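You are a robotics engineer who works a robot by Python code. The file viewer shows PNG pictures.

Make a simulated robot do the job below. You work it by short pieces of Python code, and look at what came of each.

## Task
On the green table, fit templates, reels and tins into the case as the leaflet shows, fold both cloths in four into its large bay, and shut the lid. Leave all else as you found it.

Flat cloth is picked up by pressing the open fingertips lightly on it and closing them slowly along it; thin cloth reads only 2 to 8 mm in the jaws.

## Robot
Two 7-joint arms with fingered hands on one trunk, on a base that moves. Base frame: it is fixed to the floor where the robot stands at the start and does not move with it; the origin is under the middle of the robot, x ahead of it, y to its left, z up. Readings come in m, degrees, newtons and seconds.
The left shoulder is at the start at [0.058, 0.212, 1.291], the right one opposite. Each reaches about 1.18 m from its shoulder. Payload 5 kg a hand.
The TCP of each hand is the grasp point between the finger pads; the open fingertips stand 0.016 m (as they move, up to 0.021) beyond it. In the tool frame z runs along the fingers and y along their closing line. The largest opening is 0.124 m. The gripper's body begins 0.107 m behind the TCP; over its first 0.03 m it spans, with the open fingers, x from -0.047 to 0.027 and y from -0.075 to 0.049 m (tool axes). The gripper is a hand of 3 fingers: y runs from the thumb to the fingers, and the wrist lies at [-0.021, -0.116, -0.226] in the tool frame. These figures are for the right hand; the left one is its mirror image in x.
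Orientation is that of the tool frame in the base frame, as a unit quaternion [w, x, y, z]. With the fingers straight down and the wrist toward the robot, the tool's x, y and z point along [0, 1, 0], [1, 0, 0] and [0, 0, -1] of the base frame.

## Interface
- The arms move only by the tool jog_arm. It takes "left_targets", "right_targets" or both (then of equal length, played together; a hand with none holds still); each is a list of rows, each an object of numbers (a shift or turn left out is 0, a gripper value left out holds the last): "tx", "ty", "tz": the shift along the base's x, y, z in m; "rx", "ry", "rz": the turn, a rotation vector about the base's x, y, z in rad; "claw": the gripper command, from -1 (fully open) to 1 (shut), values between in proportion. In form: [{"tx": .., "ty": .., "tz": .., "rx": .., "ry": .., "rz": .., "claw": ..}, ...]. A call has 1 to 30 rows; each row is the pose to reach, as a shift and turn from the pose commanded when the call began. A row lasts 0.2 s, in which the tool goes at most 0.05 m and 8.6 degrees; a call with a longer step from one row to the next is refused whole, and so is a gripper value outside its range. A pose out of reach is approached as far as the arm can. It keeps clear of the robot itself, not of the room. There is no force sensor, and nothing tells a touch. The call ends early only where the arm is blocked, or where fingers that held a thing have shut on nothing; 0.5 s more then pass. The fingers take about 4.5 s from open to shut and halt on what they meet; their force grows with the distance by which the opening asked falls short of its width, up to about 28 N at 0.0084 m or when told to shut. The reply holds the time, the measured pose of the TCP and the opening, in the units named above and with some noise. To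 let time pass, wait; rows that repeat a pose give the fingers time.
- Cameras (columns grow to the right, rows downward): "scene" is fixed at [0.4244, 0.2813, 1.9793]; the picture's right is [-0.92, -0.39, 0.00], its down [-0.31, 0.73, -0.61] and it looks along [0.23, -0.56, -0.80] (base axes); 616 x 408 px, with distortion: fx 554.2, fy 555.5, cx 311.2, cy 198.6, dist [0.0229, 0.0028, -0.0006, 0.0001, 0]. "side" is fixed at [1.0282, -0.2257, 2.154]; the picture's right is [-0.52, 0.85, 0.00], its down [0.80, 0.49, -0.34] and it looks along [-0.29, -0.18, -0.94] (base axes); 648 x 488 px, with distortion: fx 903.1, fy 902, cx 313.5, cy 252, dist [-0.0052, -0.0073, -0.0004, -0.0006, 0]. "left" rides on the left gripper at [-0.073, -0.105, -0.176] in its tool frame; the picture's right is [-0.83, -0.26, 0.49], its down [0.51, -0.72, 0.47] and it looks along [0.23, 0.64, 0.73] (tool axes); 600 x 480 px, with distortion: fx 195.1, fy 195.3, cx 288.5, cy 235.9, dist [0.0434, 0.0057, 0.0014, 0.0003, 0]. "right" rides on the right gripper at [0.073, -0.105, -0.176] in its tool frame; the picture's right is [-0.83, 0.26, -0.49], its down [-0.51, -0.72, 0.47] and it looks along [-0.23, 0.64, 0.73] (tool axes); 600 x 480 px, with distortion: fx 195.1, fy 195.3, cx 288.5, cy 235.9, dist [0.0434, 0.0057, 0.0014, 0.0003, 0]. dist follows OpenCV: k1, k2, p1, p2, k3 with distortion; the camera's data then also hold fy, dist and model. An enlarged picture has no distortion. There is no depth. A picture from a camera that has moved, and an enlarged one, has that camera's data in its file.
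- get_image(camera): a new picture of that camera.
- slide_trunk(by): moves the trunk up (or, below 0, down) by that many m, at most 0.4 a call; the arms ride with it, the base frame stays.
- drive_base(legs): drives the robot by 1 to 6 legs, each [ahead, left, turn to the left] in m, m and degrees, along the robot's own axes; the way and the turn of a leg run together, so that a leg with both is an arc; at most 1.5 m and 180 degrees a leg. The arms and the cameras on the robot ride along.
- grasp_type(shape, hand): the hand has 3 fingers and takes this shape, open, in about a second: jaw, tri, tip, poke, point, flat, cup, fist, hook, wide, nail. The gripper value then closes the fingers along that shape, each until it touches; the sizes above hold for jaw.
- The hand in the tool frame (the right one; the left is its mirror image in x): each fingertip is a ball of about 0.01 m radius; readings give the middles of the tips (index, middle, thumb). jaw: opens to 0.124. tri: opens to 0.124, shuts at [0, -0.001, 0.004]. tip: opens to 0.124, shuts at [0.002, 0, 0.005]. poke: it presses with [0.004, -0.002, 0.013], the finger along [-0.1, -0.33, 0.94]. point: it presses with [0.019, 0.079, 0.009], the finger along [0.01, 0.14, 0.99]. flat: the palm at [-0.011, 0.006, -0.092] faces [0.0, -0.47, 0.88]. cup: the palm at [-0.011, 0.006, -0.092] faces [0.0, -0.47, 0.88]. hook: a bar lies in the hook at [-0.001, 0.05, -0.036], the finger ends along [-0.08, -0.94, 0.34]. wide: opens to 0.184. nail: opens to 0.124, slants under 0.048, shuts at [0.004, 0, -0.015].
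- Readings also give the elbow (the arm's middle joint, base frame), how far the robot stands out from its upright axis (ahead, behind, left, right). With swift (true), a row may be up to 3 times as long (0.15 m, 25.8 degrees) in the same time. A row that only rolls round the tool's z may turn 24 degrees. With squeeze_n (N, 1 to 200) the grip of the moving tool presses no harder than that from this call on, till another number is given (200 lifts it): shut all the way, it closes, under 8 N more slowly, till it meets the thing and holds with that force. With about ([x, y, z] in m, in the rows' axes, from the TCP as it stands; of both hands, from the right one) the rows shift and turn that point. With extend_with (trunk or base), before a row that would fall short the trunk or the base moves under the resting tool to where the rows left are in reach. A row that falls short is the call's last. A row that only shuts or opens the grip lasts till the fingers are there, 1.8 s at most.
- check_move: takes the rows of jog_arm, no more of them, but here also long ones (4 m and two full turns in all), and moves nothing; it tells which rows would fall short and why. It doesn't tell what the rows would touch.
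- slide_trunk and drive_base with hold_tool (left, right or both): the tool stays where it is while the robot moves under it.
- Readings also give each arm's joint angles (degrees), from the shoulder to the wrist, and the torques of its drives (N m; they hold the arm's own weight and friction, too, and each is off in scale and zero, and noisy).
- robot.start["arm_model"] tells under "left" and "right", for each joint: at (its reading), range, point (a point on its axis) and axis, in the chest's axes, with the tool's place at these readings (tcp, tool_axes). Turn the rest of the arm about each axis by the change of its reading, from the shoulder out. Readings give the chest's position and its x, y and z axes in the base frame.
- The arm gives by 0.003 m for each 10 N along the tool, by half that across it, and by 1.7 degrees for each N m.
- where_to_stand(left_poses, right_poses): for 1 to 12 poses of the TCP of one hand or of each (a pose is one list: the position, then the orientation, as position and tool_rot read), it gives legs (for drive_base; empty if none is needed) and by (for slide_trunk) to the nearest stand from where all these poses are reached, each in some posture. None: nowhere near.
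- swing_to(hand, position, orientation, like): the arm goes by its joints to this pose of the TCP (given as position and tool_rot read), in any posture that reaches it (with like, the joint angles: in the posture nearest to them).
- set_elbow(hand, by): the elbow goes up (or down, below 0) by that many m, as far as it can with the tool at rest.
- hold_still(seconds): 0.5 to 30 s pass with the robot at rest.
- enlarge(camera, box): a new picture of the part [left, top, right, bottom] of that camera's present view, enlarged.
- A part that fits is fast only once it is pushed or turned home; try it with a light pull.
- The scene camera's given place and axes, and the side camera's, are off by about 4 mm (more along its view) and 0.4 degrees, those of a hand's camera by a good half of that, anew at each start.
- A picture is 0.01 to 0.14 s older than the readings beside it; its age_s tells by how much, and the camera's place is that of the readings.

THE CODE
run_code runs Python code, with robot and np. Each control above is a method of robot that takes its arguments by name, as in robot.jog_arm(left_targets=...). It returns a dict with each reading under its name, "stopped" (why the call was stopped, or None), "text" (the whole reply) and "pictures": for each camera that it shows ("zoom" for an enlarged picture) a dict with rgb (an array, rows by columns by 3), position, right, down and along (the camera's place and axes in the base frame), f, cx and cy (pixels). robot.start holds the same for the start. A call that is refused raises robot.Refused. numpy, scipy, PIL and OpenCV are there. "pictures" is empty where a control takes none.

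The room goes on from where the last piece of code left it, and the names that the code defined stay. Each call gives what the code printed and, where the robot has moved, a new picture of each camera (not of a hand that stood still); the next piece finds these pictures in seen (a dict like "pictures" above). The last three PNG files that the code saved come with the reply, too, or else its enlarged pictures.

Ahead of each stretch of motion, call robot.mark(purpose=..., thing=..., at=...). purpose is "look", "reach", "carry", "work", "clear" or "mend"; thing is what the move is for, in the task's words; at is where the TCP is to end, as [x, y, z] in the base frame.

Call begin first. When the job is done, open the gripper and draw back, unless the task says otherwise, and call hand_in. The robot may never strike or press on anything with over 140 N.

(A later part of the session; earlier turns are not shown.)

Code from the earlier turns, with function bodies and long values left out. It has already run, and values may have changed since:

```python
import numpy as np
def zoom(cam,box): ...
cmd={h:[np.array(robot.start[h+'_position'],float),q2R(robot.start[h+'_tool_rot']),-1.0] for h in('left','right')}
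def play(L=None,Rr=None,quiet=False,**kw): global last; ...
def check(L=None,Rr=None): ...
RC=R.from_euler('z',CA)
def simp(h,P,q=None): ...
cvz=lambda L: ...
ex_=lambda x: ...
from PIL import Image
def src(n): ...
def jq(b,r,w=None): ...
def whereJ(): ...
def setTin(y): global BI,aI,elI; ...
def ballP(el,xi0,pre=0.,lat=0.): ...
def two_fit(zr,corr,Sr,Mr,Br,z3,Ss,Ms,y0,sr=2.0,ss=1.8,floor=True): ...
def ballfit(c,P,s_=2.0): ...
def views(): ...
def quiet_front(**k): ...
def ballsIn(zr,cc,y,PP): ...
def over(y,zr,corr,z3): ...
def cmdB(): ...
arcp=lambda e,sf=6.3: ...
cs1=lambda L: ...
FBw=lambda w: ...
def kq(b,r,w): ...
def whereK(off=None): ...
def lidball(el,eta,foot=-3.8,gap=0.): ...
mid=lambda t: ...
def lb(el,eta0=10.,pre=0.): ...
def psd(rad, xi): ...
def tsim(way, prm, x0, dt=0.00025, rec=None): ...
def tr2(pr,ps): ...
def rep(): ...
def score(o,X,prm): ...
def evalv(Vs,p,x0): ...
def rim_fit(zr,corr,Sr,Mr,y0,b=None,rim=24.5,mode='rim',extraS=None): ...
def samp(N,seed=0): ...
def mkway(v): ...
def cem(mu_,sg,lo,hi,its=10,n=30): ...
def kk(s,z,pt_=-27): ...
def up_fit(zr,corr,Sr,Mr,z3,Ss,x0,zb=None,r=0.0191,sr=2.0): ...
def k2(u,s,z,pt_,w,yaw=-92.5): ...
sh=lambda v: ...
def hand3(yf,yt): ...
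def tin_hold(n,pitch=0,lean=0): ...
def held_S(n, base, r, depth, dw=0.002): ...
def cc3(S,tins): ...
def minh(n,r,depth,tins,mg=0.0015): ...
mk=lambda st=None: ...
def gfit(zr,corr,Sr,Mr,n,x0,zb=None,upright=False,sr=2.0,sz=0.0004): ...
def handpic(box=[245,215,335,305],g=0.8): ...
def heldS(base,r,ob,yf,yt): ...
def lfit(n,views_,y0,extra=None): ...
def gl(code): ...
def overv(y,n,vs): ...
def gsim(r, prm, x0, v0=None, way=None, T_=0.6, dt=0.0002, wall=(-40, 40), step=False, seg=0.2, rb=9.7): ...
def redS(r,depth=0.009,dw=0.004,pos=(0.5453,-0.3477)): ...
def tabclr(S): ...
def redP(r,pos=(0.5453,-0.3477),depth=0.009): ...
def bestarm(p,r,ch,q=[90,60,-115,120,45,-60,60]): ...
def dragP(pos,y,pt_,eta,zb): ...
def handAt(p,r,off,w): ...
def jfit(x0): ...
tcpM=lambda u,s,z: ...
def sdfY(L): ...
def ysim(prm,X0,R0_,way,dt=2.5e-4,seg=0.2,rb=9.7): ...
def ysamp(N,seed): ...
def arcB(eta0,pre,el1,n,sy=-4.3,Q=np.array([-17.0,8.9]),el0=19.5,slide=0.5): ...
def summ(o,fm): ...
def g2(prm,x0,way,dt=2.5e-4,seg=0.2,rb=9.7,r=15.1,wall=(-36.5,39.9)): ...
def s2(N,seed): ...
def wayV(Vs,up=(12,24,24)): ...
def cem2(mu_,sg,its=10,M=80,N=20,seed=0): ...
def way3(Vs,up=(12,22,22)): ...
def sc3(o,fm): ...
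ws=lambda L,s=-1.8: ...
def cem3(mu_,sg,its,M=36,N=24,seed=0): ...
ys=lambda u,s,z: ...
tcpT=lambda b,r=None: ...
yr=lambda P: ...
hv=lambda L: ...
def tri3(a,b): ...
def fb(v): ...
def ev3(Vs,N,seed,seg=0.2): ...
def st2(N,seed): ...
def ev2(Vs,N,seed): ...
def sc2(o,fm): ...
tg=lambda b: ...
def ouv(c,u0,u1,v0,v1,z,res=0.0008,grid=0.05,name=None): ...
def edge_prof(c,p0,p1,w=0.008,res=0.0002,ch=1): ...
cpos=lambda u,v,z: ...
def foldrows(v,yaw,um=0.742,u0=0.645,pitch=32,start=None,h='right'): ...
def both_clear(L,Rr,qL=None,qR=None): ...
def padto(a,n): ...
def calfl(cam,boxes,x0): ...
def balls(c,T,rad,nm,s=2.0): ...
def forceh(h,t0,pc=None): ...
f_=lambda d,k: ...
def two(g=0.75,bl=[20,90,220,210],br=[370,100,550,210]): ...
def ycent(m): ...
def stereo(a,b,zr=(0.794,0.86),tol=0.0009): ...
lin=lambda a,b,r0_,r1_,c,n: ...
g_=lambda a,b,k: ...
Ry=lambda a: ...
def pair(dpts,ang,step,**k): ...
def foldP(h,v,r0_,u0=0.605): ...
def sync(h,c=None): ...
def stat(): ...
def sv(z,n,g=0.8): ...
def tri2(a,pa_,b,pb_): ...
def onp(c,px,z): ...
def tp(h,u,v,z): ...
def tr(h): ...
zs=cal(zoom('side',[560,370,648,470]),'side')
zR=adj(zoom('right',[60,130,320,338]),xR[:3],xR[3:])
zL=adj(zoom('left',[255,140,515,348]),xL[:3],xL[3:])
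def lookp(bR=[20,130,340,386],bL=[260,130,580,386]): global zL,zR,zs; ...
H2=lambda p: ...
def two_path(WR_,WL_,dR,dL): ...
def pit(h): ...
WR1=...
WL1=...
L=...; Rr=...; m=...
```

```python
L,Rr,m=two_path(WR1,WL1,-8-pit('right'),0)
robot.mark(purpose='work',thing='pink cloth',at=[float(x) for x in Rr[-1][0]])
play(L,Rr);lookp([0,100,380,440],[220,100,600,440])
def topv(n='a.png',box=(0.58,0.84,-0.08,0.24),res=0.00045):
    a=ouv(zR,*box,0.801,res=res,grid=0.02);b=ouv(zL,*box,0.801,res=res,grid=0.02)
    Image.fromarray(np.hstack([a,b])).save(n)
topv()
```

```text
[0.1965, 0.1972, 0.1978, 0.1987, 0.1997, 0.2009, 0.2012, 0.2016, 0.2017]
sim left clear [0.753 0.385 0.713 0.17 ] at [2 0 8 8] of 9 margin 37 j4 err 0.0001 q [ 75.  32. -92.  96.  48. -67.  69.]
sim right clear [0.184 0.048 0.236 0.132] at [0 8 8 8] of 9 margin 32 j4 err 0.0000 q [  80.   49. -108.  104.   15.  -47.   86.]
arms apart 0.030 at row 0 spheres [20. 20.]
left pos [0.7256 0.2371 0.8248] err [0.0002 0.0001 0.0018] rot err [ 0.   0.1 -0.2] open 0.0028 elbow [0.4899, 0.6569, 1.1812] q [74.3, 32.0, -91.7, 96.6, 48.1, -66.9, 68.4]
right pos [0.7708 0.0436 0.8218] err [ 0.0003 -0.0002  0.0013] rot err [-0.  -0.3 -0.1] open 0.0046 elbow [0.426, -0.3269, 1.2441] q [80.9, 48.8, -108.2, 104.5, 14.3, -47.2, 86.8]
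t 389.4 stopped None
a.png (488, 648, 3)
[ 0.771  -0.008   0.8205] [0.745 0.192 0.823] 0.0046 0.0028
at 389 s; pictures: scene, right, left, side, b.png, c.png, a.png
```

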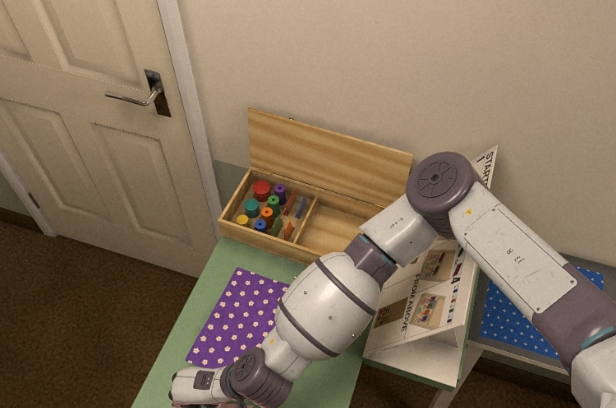

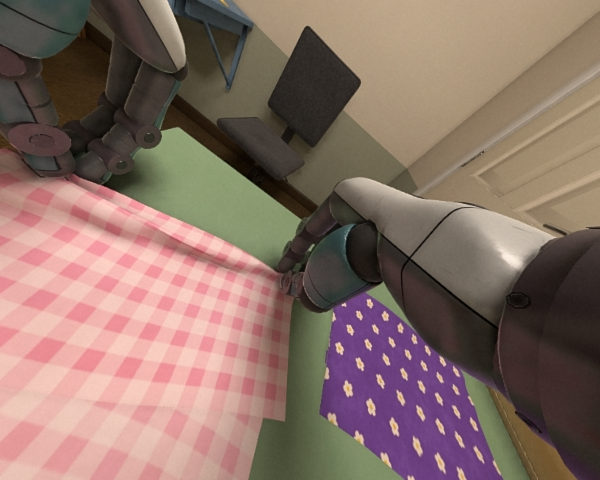

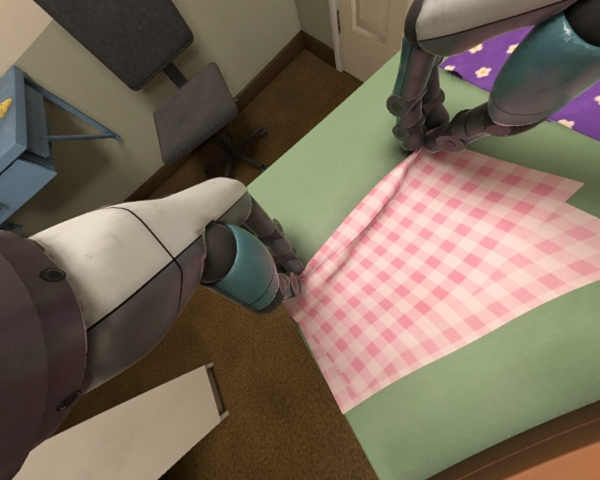

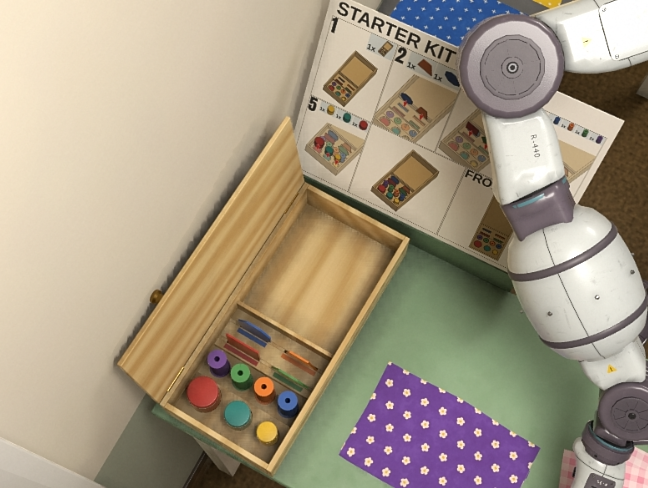

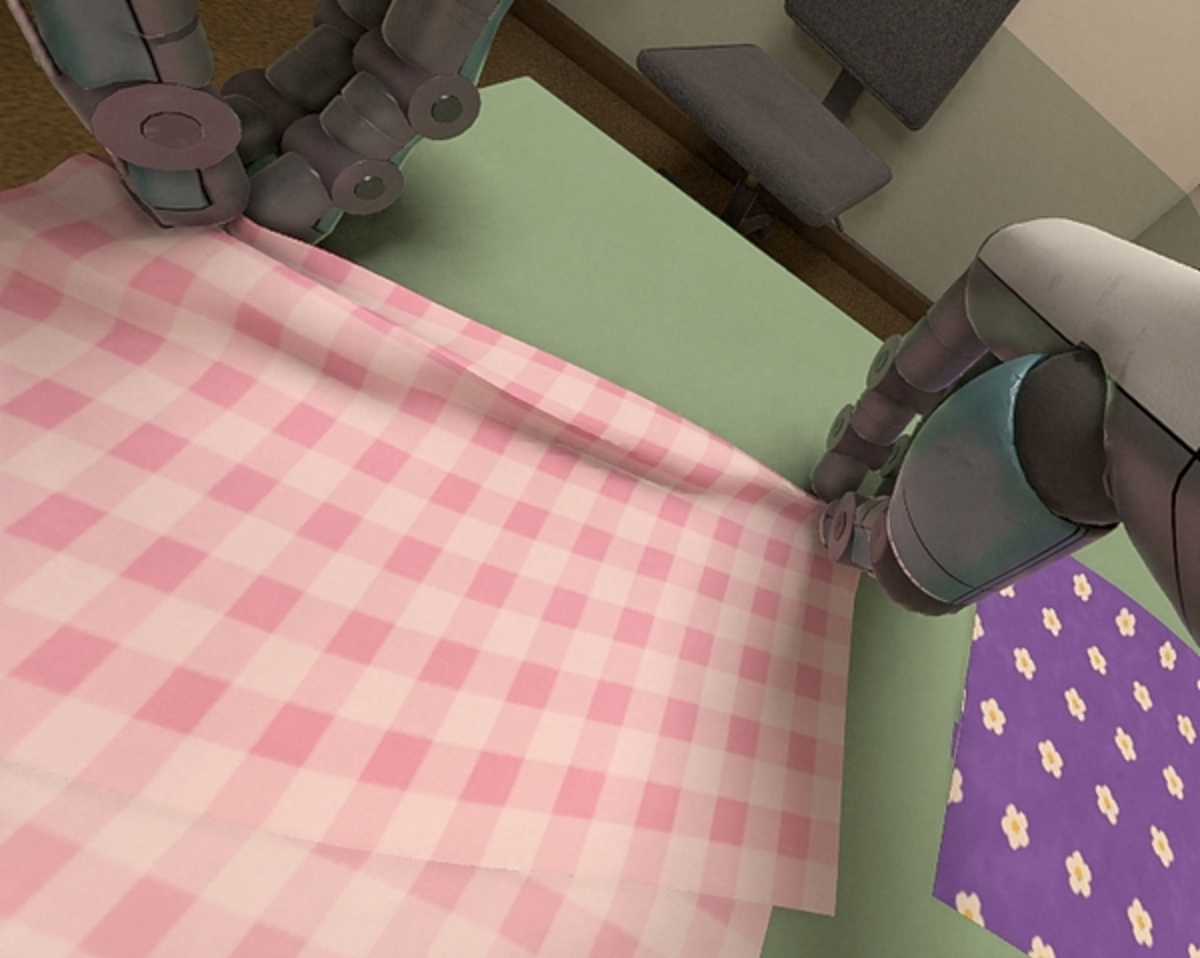

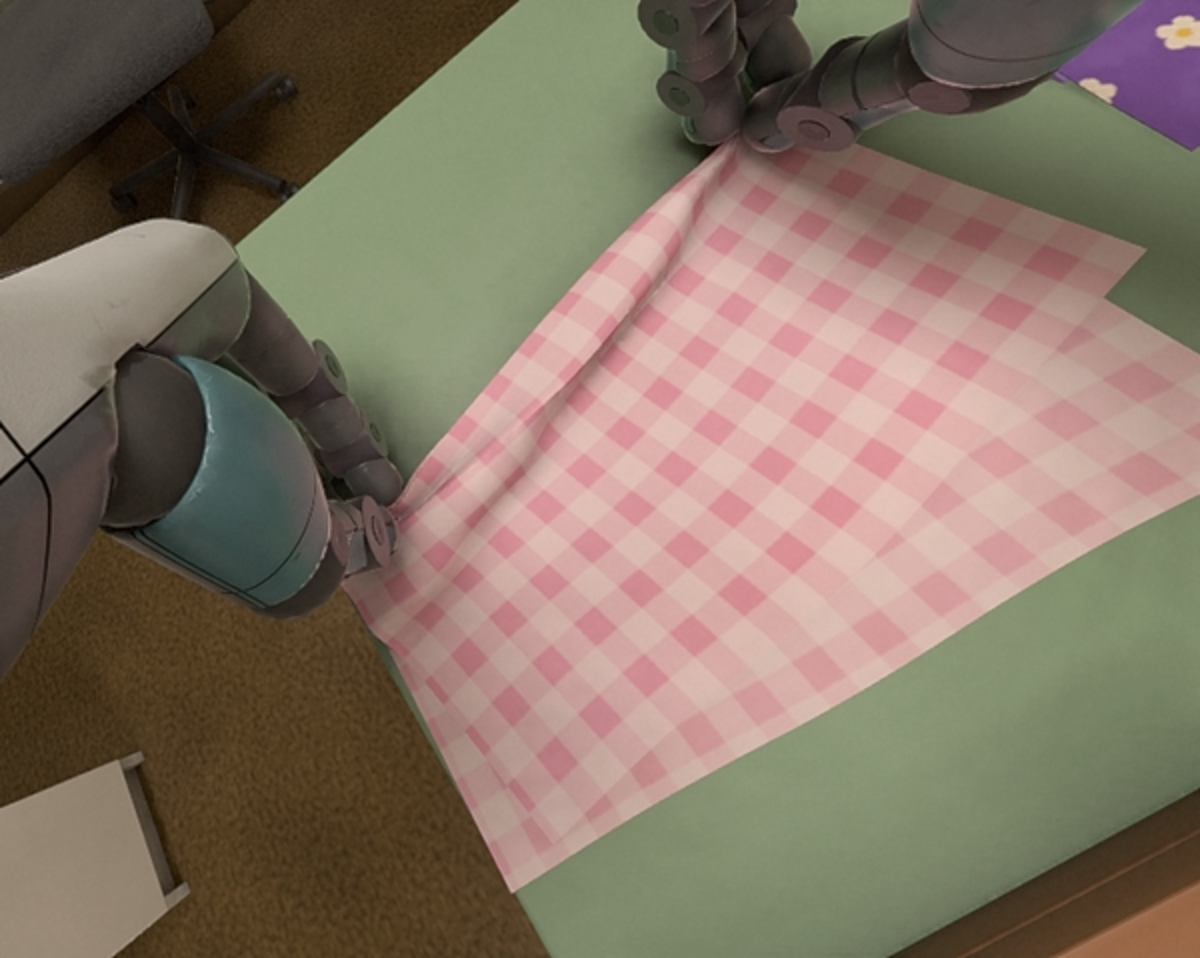

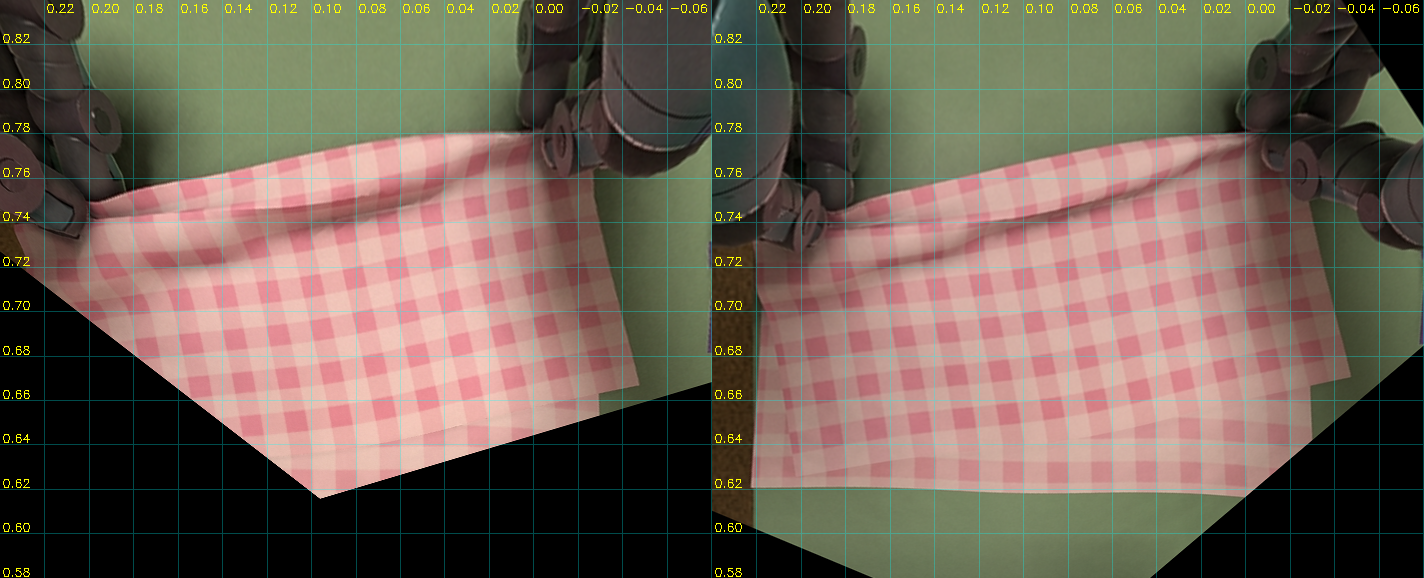

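```python
r_=cmd['right'][1]
Rr=[[tp('right',*w),r_,1.0] for w in[(0.769,-0.008,0.8175),(0.765,-0.0085,0.8163),(0.760,-0.009,0.816),(0.755,-0.009,0.816),(0.751,-0.009,0.816)]]
robot.mark(purpose='work',thing='pink cloth',at=[float(x) for x in Rr[-1][0]])
play(None,Rr);lookp([0,100,380,440],[220,100,600,440]);topv()
```

```text
right pos [0.7508 0.0406 0.8173] err [ 0.0002 -0.001   0.0013] rot err [-0.  -0.3 -0.1] open 0.0046 elbow [0.415, -0.335, 1.2391] q [79.3, 50.3, -107.8, 106.9, 12.2, -48.4, 87.6]
t 390.6 stopped None
a.png (488, 648, 3)
[ 0.751 -0.009  0.816] [0.745 0.192 0.823] 0.0046 0.0028
at 391 s; pictures: scene, right, side, b.png, c.png, a.png
```

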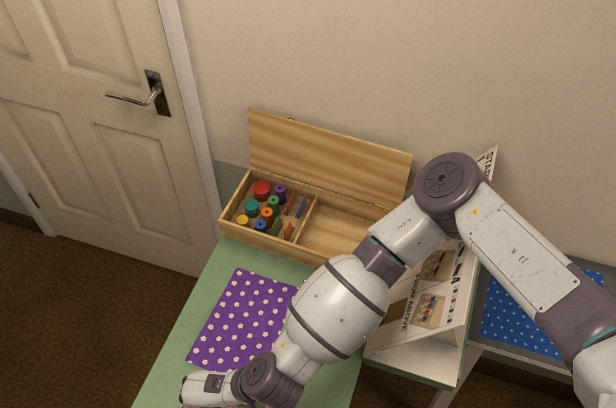

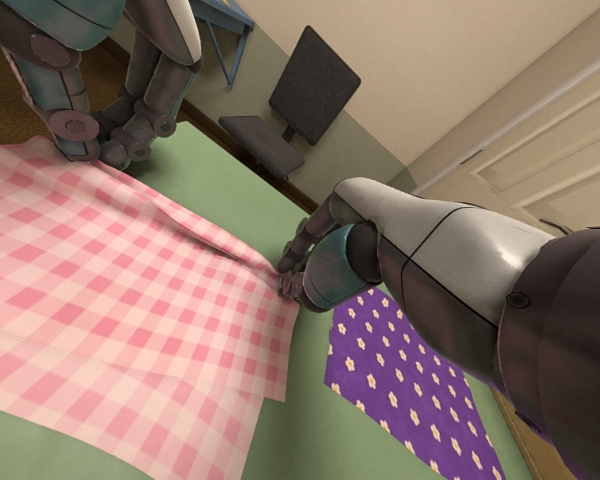

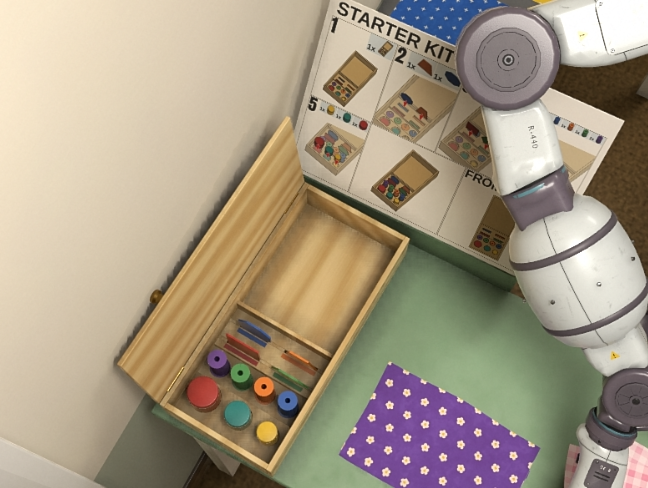

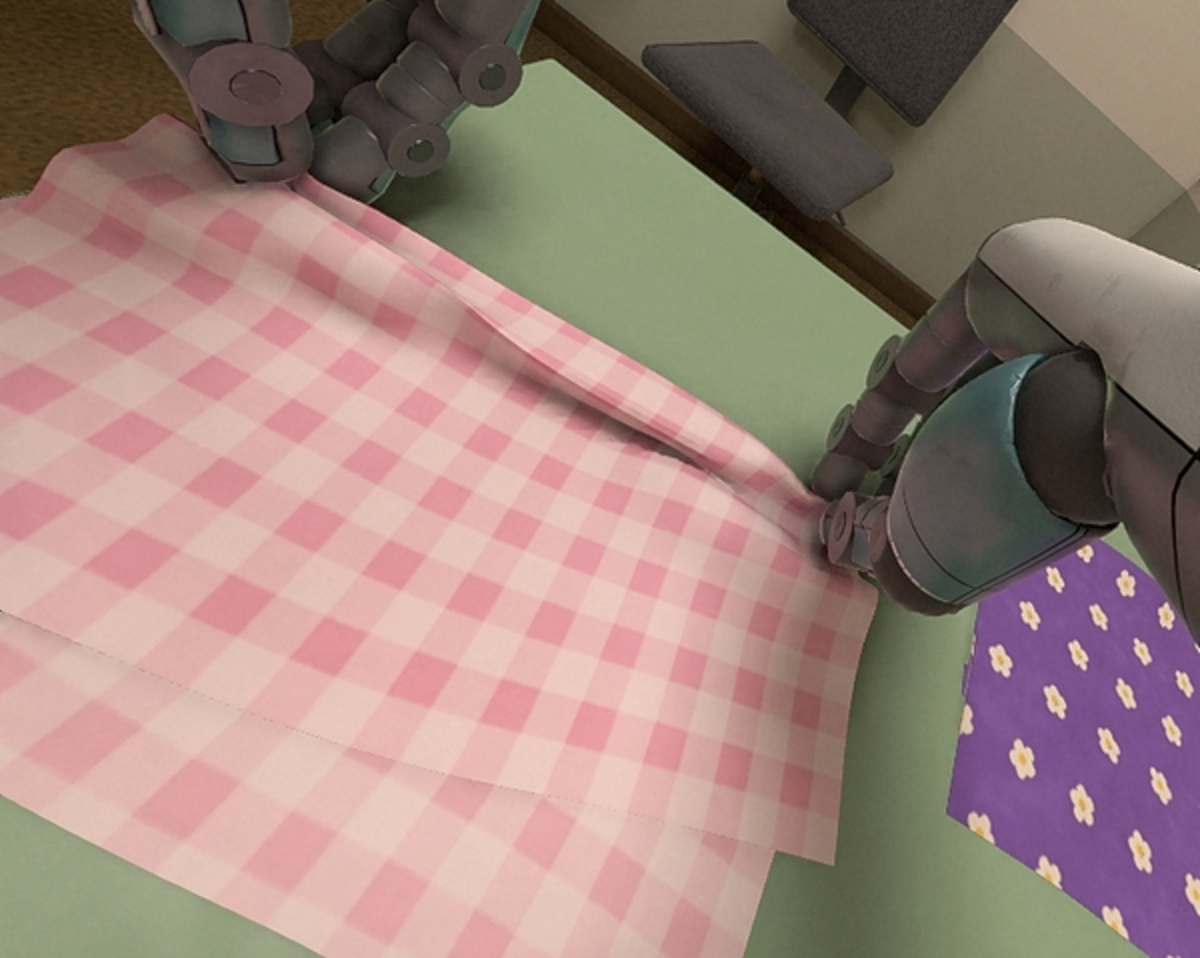

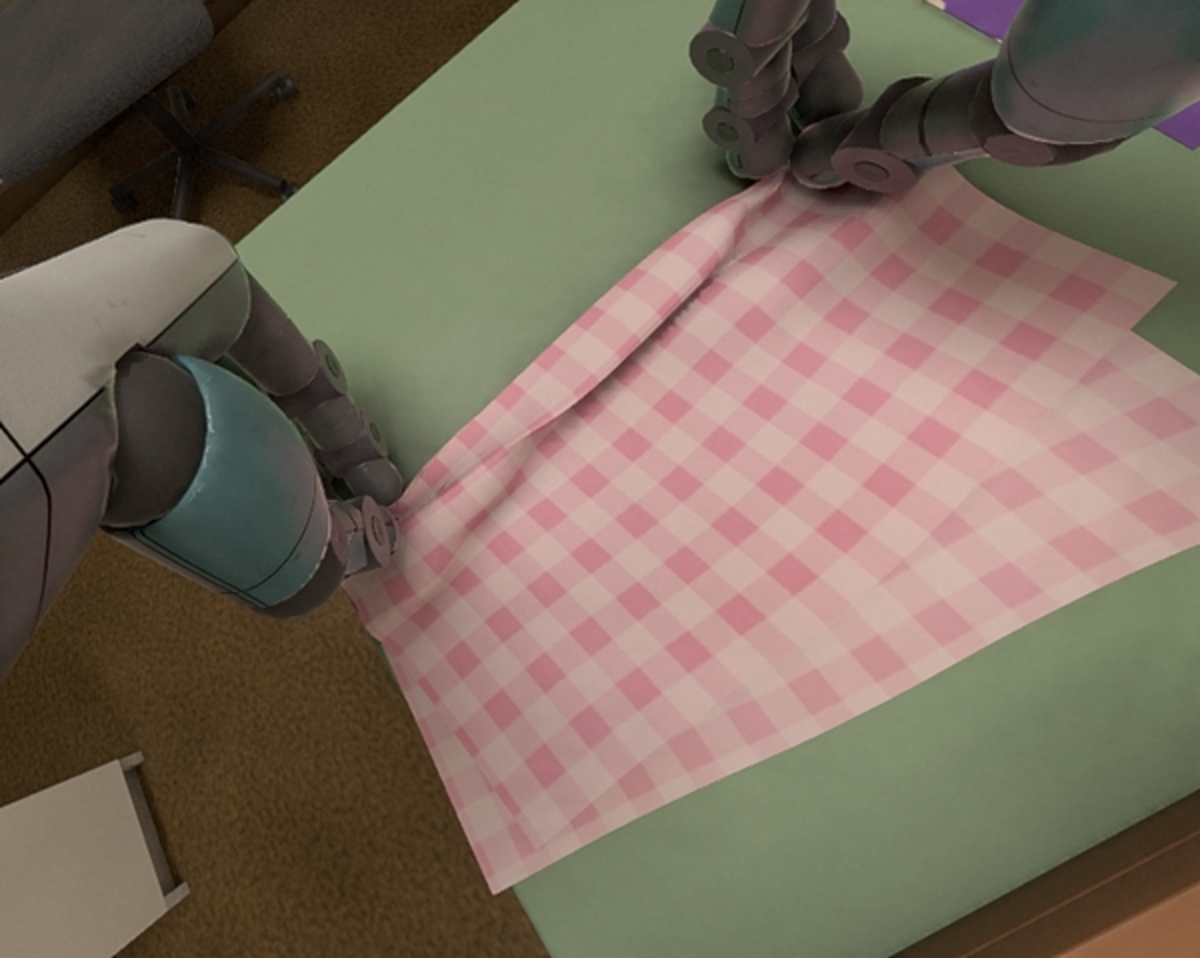

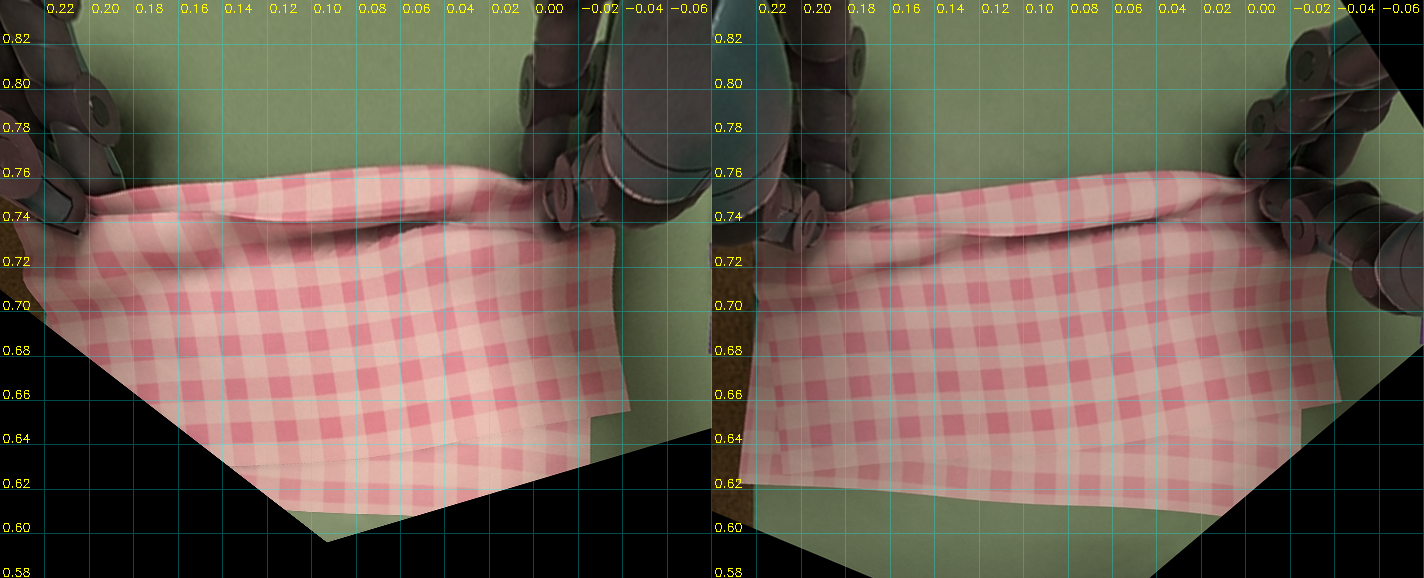

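```python
def dens(W,n):
    W=np.array(W,float);s=np.linspace(0,1,len(W));t=np.arange(1,n+1)/n;t=0.5*t+0.5*(t*t*(3-2*t))
    from scipy.interpolate import PchipInterpolator
    return [tuple(x) for x in PchipInterpolator(s,W)(t)]
WR2=dens([tuple(tr('right')),(0.735,-0.008,0.842),(0.695,-0.006,0.880),(0.652,-0.004,0.915),(0.616,-0.002,0.936)],11)
WL2=dens([tuple(tr('left')),(0.730,0.192,0.841),(0.694,0.194,0.875),(0.658,0.196,0.908),(0.632,0.197,0.930)],11)
L,Rr,m=two_path(WR2,WL2,10-pit('right'),10-pit('left'))
if m>0.012:
    robot.mark(purpose='mend',thing='pink cloth',at=[float(x) for x in Rr[-1][0]])
    play(L,Rr);lookp()
```

```text
[0.201, 0.2007, 0.2002, 0.1999, 0.2, 0.2001, 0.2002, 0.2002, 0.2, 0.1999, 0.1997]
sim left clear [0.753 0.362 0.713 0.172] at [ 0 10  0  0] of 11 margin 21 j4 err 0.0000 q [ 77.  39. -91. 123.  39. -81.  83.]
sim right clear [0.146 0.047 0.235 0.136] at [10  0  0  0] of 11 margin 17 j4 err 0.0001 q [  94.   59. -111.  127.   44.  -61.   75.]
arms apart 0.032 at row 10 spheres [20. 20.]
left pos [0.6125 0.235  0.9307] err [0.0002 0.0001 0.0007] rot err [0.1 0.2 0.3] open 0.0028 elbow [0.474, 0.7049, 1.2131] q [77.6, 38.6, -91.7, 123.1, 40.0, -81.3, 83.6]
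right pos [0.6148 0.0398 0.9366] err [-0.0006 -0.0003  0.0006] rot err [ 0.2  0.1 -0.1] open 0.0046 elbow [0.3829, -0.3808, 1.329] q [95.0, 58.8, -111.2, 127.1, 44.5, -60.7, 74.8]
t 393.3 stopped None
a.png (488, 648, 3)
[ 0.616 -0.002  0.936] [0.632 0.197 0.93 ] 0.0046 0.0028
at 394 s; pictures: scene, right, left, side, a.png, b.png, c.png
```

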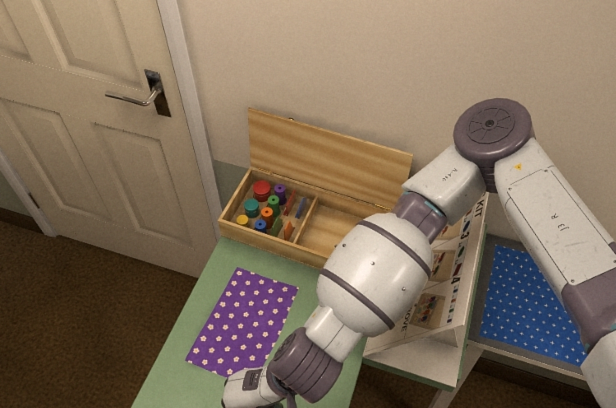

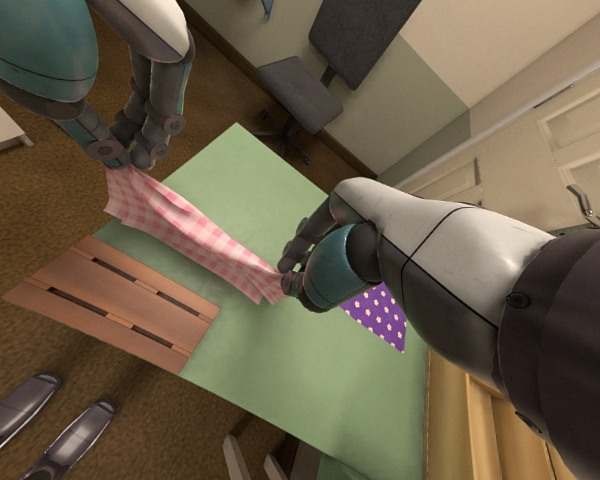

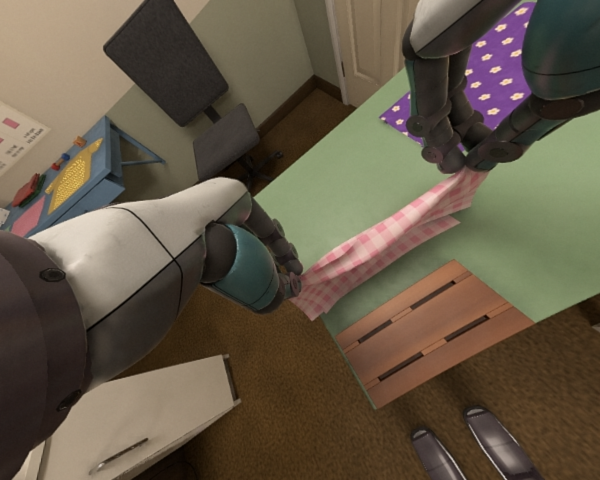

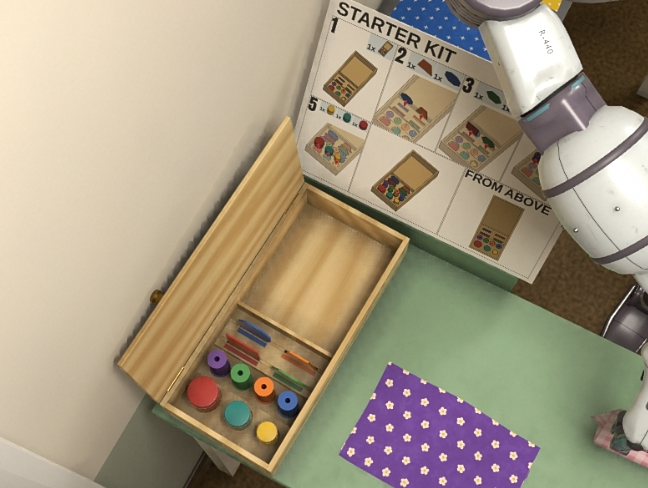

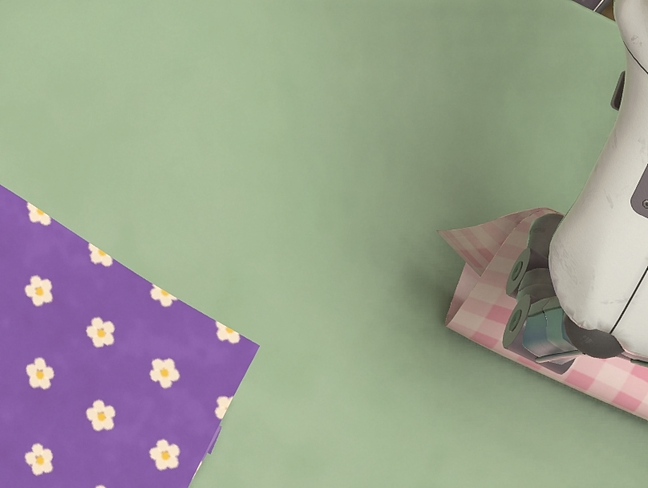

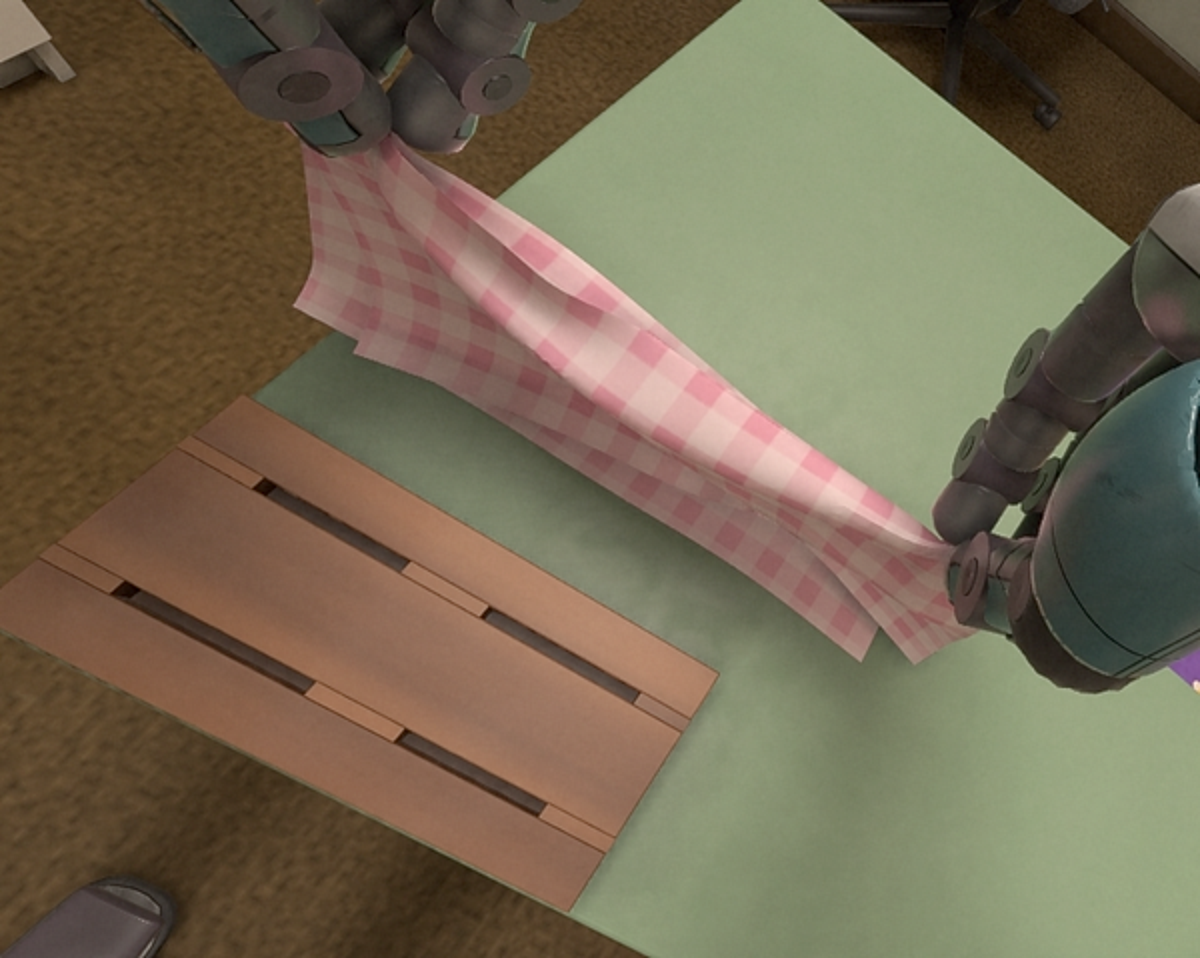

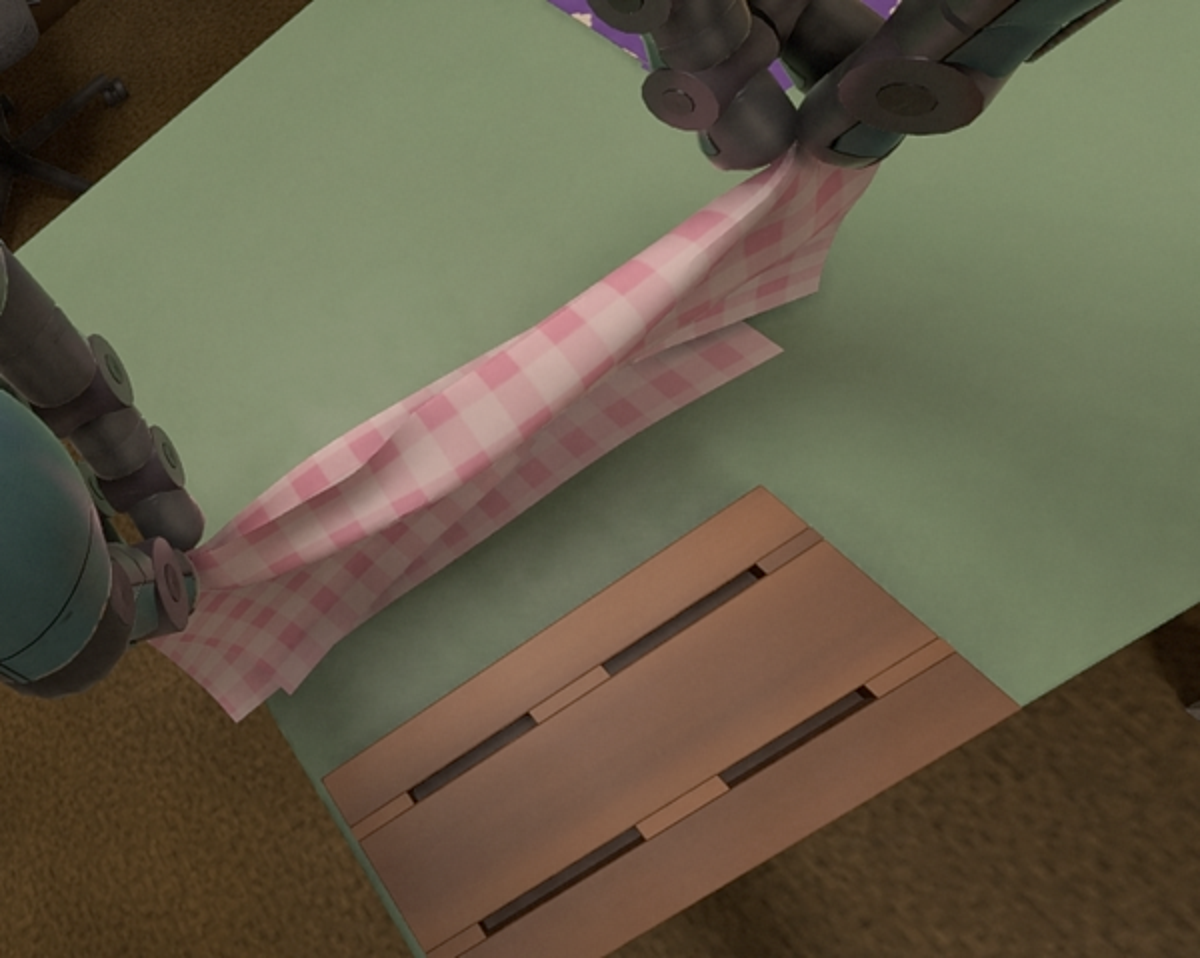

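```python
print('bottom right',tri2(zR,H2((863,661)),zL,H2((783,349))),onp(zR,H2((863,661)),0.7995),onp(zL,H2((783,349)),0.7995))
print('top right',tri2(zR,H2((915,665)),zL,H2((818,291))),tri2(zs,(439,231),zL,H2((818,291))))
print('bottom left',tri2(zR,H2((294,305)),zL,H2((237,723))),onp(zR,H2((294,305)),0.7995),onp(zL,H2((237,723)),0.7995))
print('top left',tri2(zR,H2((354,353)),zL,H2((292,695))),onp(zR,H2((354,353)),0.802),onp(zL,H2((292,695)),0.802))
print('td',onp(zs,(446,325),0.803))
topv(box=(0.56,0.70,-0.08,0.27),res=0.0005)
```

```text
bottom right (array([ 0.6024, -0.0225,  0.7865]), np.float64(0.0023)) [ 0.5988 -0.0191  0.7995] [ 0.6015 -0.0164  0.7995]
top right (array([ 0.6103, -0.0414,  0.7982]), np.float64(0.0023)) (array([ 0.6087, -0.0333,  0.8129]), np.float64(0.0001))
bottom left (array([0.603 , 0.2397, 0.792 ]), np.float64(0.002)) [0.6006 0.2358 0.7995] [0.6028 0.2374 0.7995]
top left (array([0.5998, 0.2129, 0.7916]), np.float64(0.0021)) [0.5968 0.2083 0.802 ] [0.5992 0.2106 0.802 ]
td [ 0.6413 -0.014   0.803 ]
at 394 s; pictures: a.png
```

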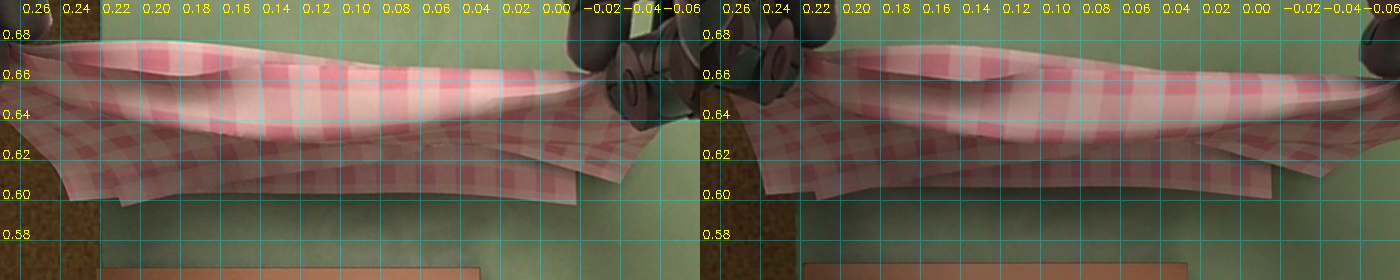

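```python
L,Rr,m=two_path([(0.617,-0.001,0.931),(0.619,0.000,0.924),(0.623,0.001,0.917),(0.629,0.002,0.911),(0.636,0.002,0.906)],
 [(0.633,0.198,0.927),(0.635,0.199,0.923),(0.638,0.200,0.918),(0.642,0.201,0.913),(0.647,0.201,0.908)],2,2)
robot.mark(purpose='work',thing='pink cloth',at=[float(x) for x in Rr[-1][0]])
play(L,Rr);lookp()
```

```text
[0.1997, 0.1996, 0.1996, 0.1994, 0.1993]
sim left clear [0.759 0.363 0.725 0.246] at [0 0 0 4] of 5 margin 21 j4 err 0.0001 q [ 77.  39. -92. 119.  41. -78.  81.]
sim right clear [0.149 0.097 0.27  0.249] at [0 2 4 4] of 5 margin 18 j4 err 0.0001 q [  93.   55. -112.  122.   46.  -59.   74.]
arms apart 0.031 at row 4 spheres [20. 20.]
left pos [0.6274 0.2396 0.9087] err [ 0.0004 -0.0002  0.0007] rot err [-0.2  0.   0.1] open 0.0028 elbow [0.4701, 0.7061, 1.2061] q [76.3, 38.7, -91.6, 119.4, 41.0, -78.0, 81.0]
right pos [0.6351 0.0447 0.9075] err [-0.     -0.0006  0.0015] rot err [ 0.2 -0.3 -0.1] open 0.0046 elbow [0.4009, -0.366, 1.3159] q [92.8, 55.8, -111.0, 121.8, 45.8, -58.7, 73.4]
t 395.3 stopped None
a.png (488, 648, 3)
[0.636 0.002 0.906] [0.647 0.201 0.908] 0.0046 0.0028
at 395 s; pictures: scene, right, left, side, a.png, b.png, c.png
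```

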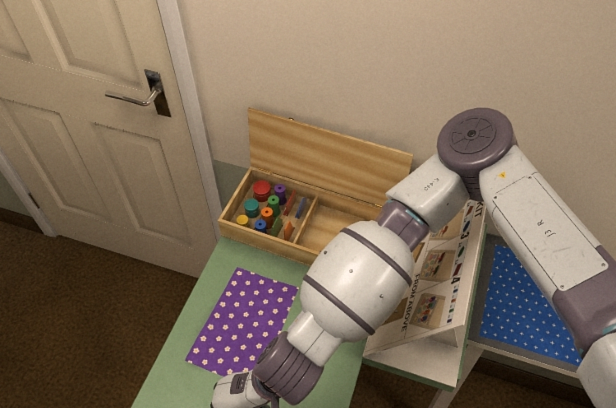

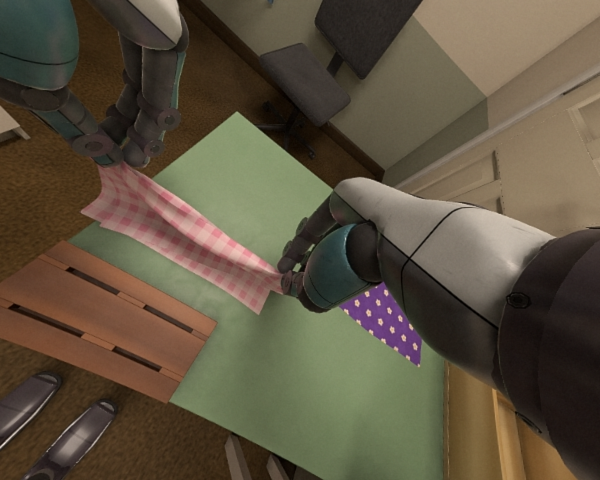

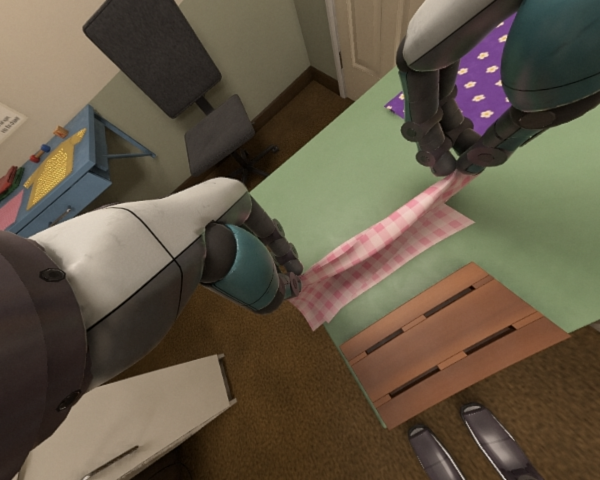

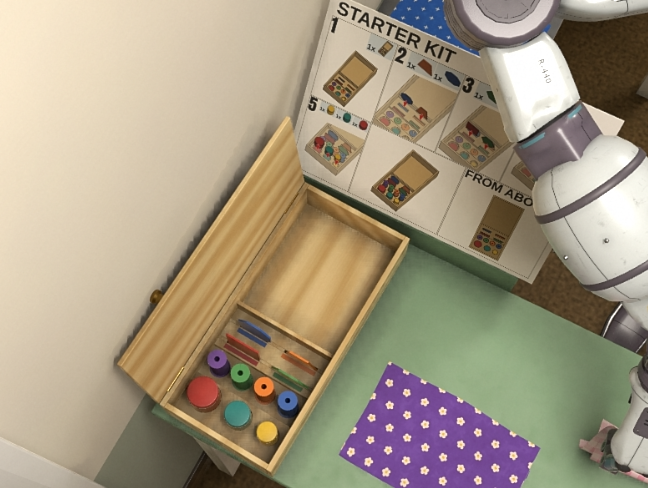

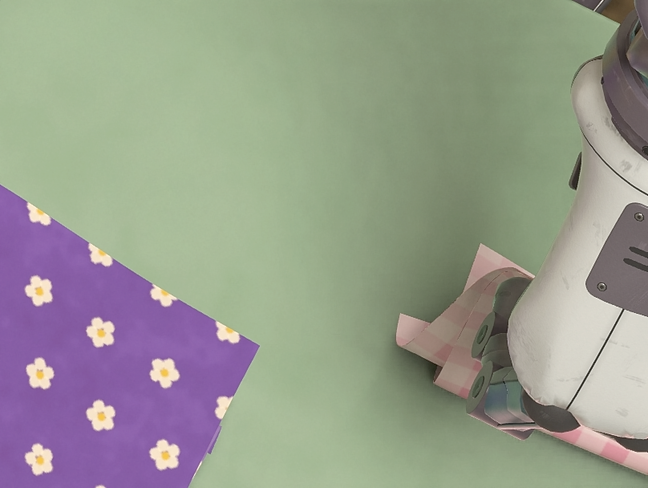

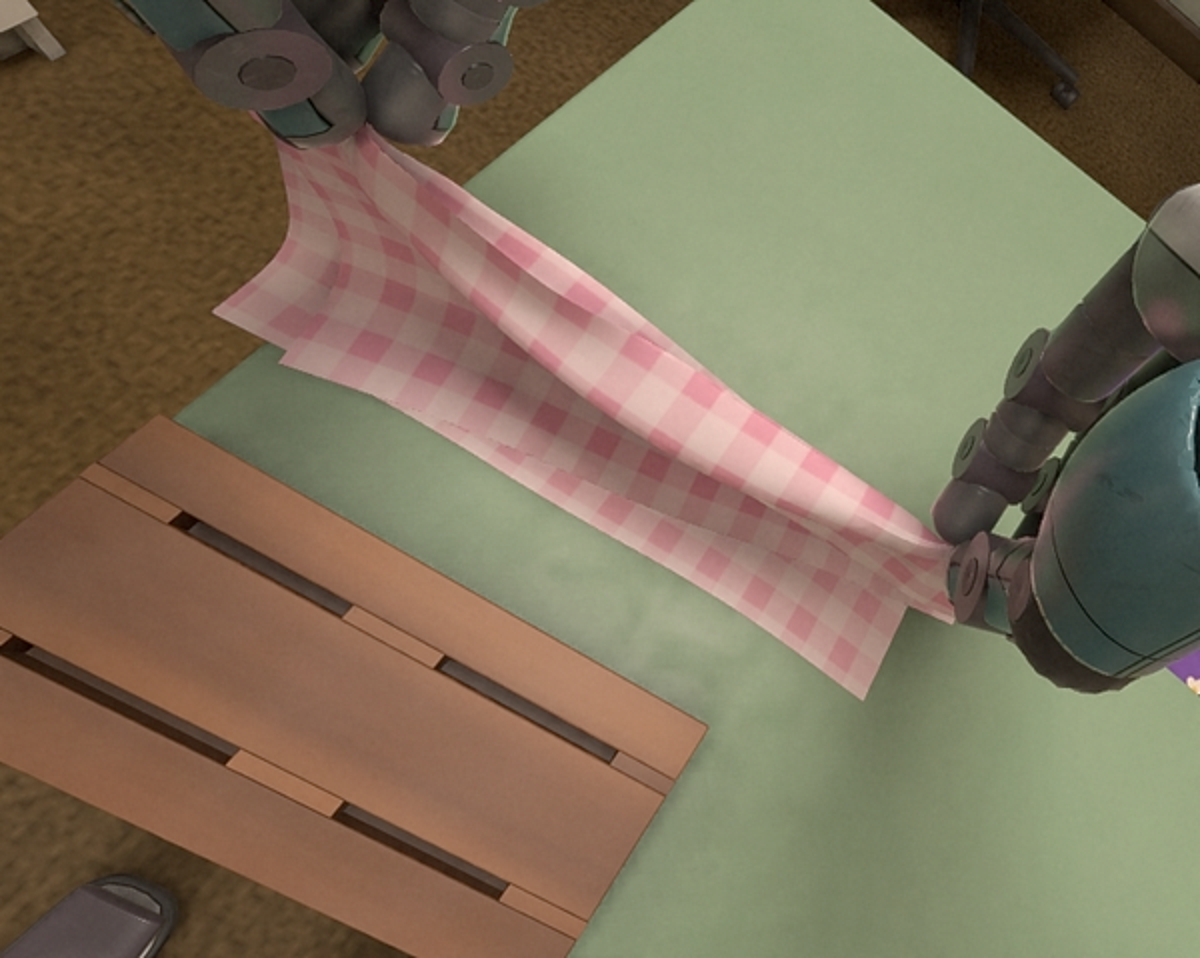

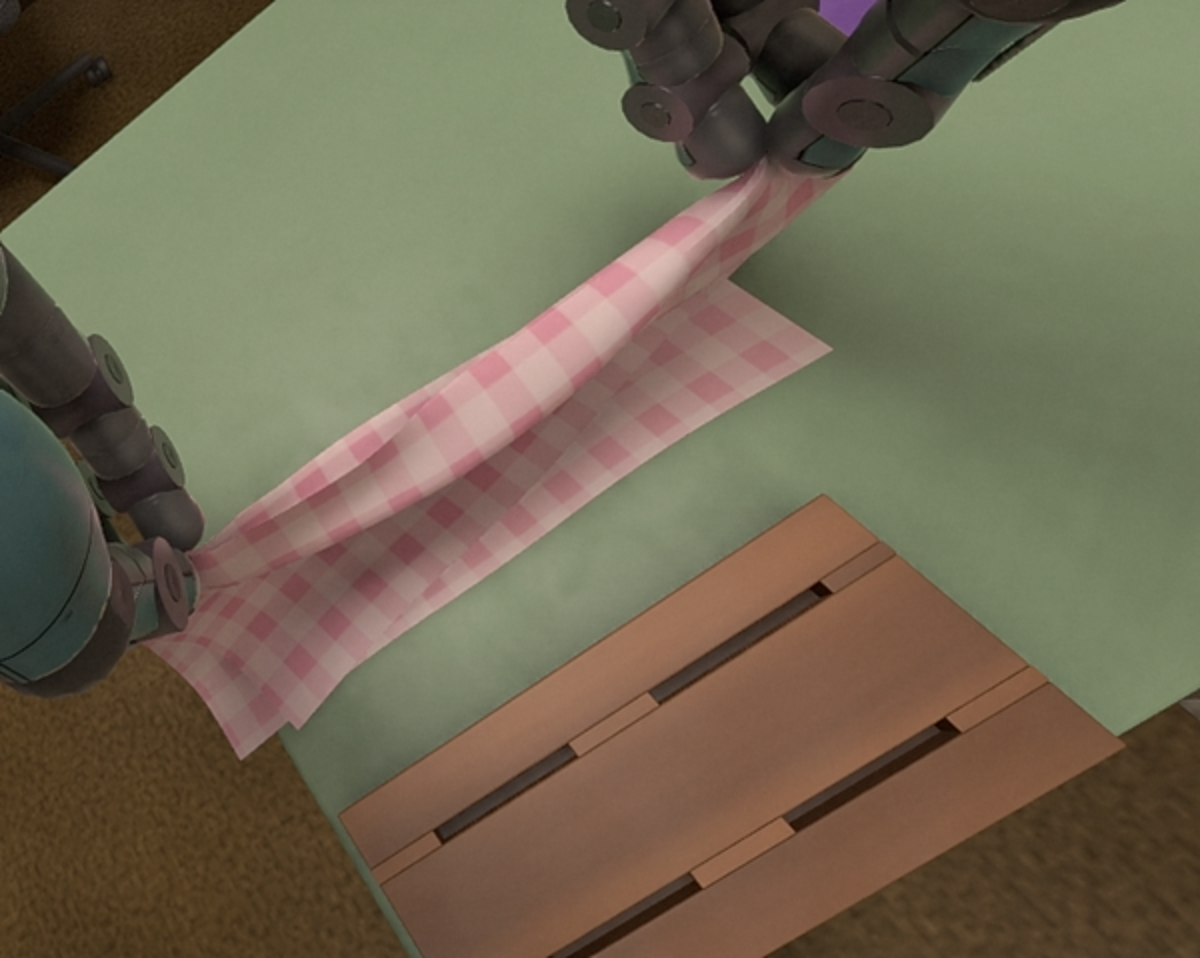

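```python
print('bottom right',onp(zR,H2((864,700)),0.7995),onp(zL,H2((832,349)),0.7995),onp(zs,(481,243),0.7995))
print('top right',onp(zs,(400,314),0.7995),onp(zs,(397,343),0.802),onp(zs,(434,382),0.803))
print('bottom left',onp(zR,H2((213,312)),0.7995),onp(zL,H2((241,760)),0.7995))
print('top left',onp(zR,H2((279,363)),0.802),onp(zL,H2((300,728)),0.802))
topv(box=(0.56,0.70,-0.08,0.27),res=0.0005)
z=zoom('side',[570,405,640,475]);sv(z,'b.png')
```

```text
bottom right [ 0.5986 -0.0158  0.7995] [ 0.6011 -0.0135  0.7995] [ 0.6011 -0.013   0.7995]
top right [ 0.6452 -0.0322  0.7995] [ 0.6577 -0.0292  0.802 ] [ 0.6657 -0.0096  0.803 ]
bottom left [0.5974 0.2379 0.7995] [0.5995 0.24   0.7995]
top left [0.5942 0.2119 0.802 ] [0.5969 0.2132 0.802 ]
b.png (488, 648, 3)
at 395 s; pictures: a.png, b.png
```

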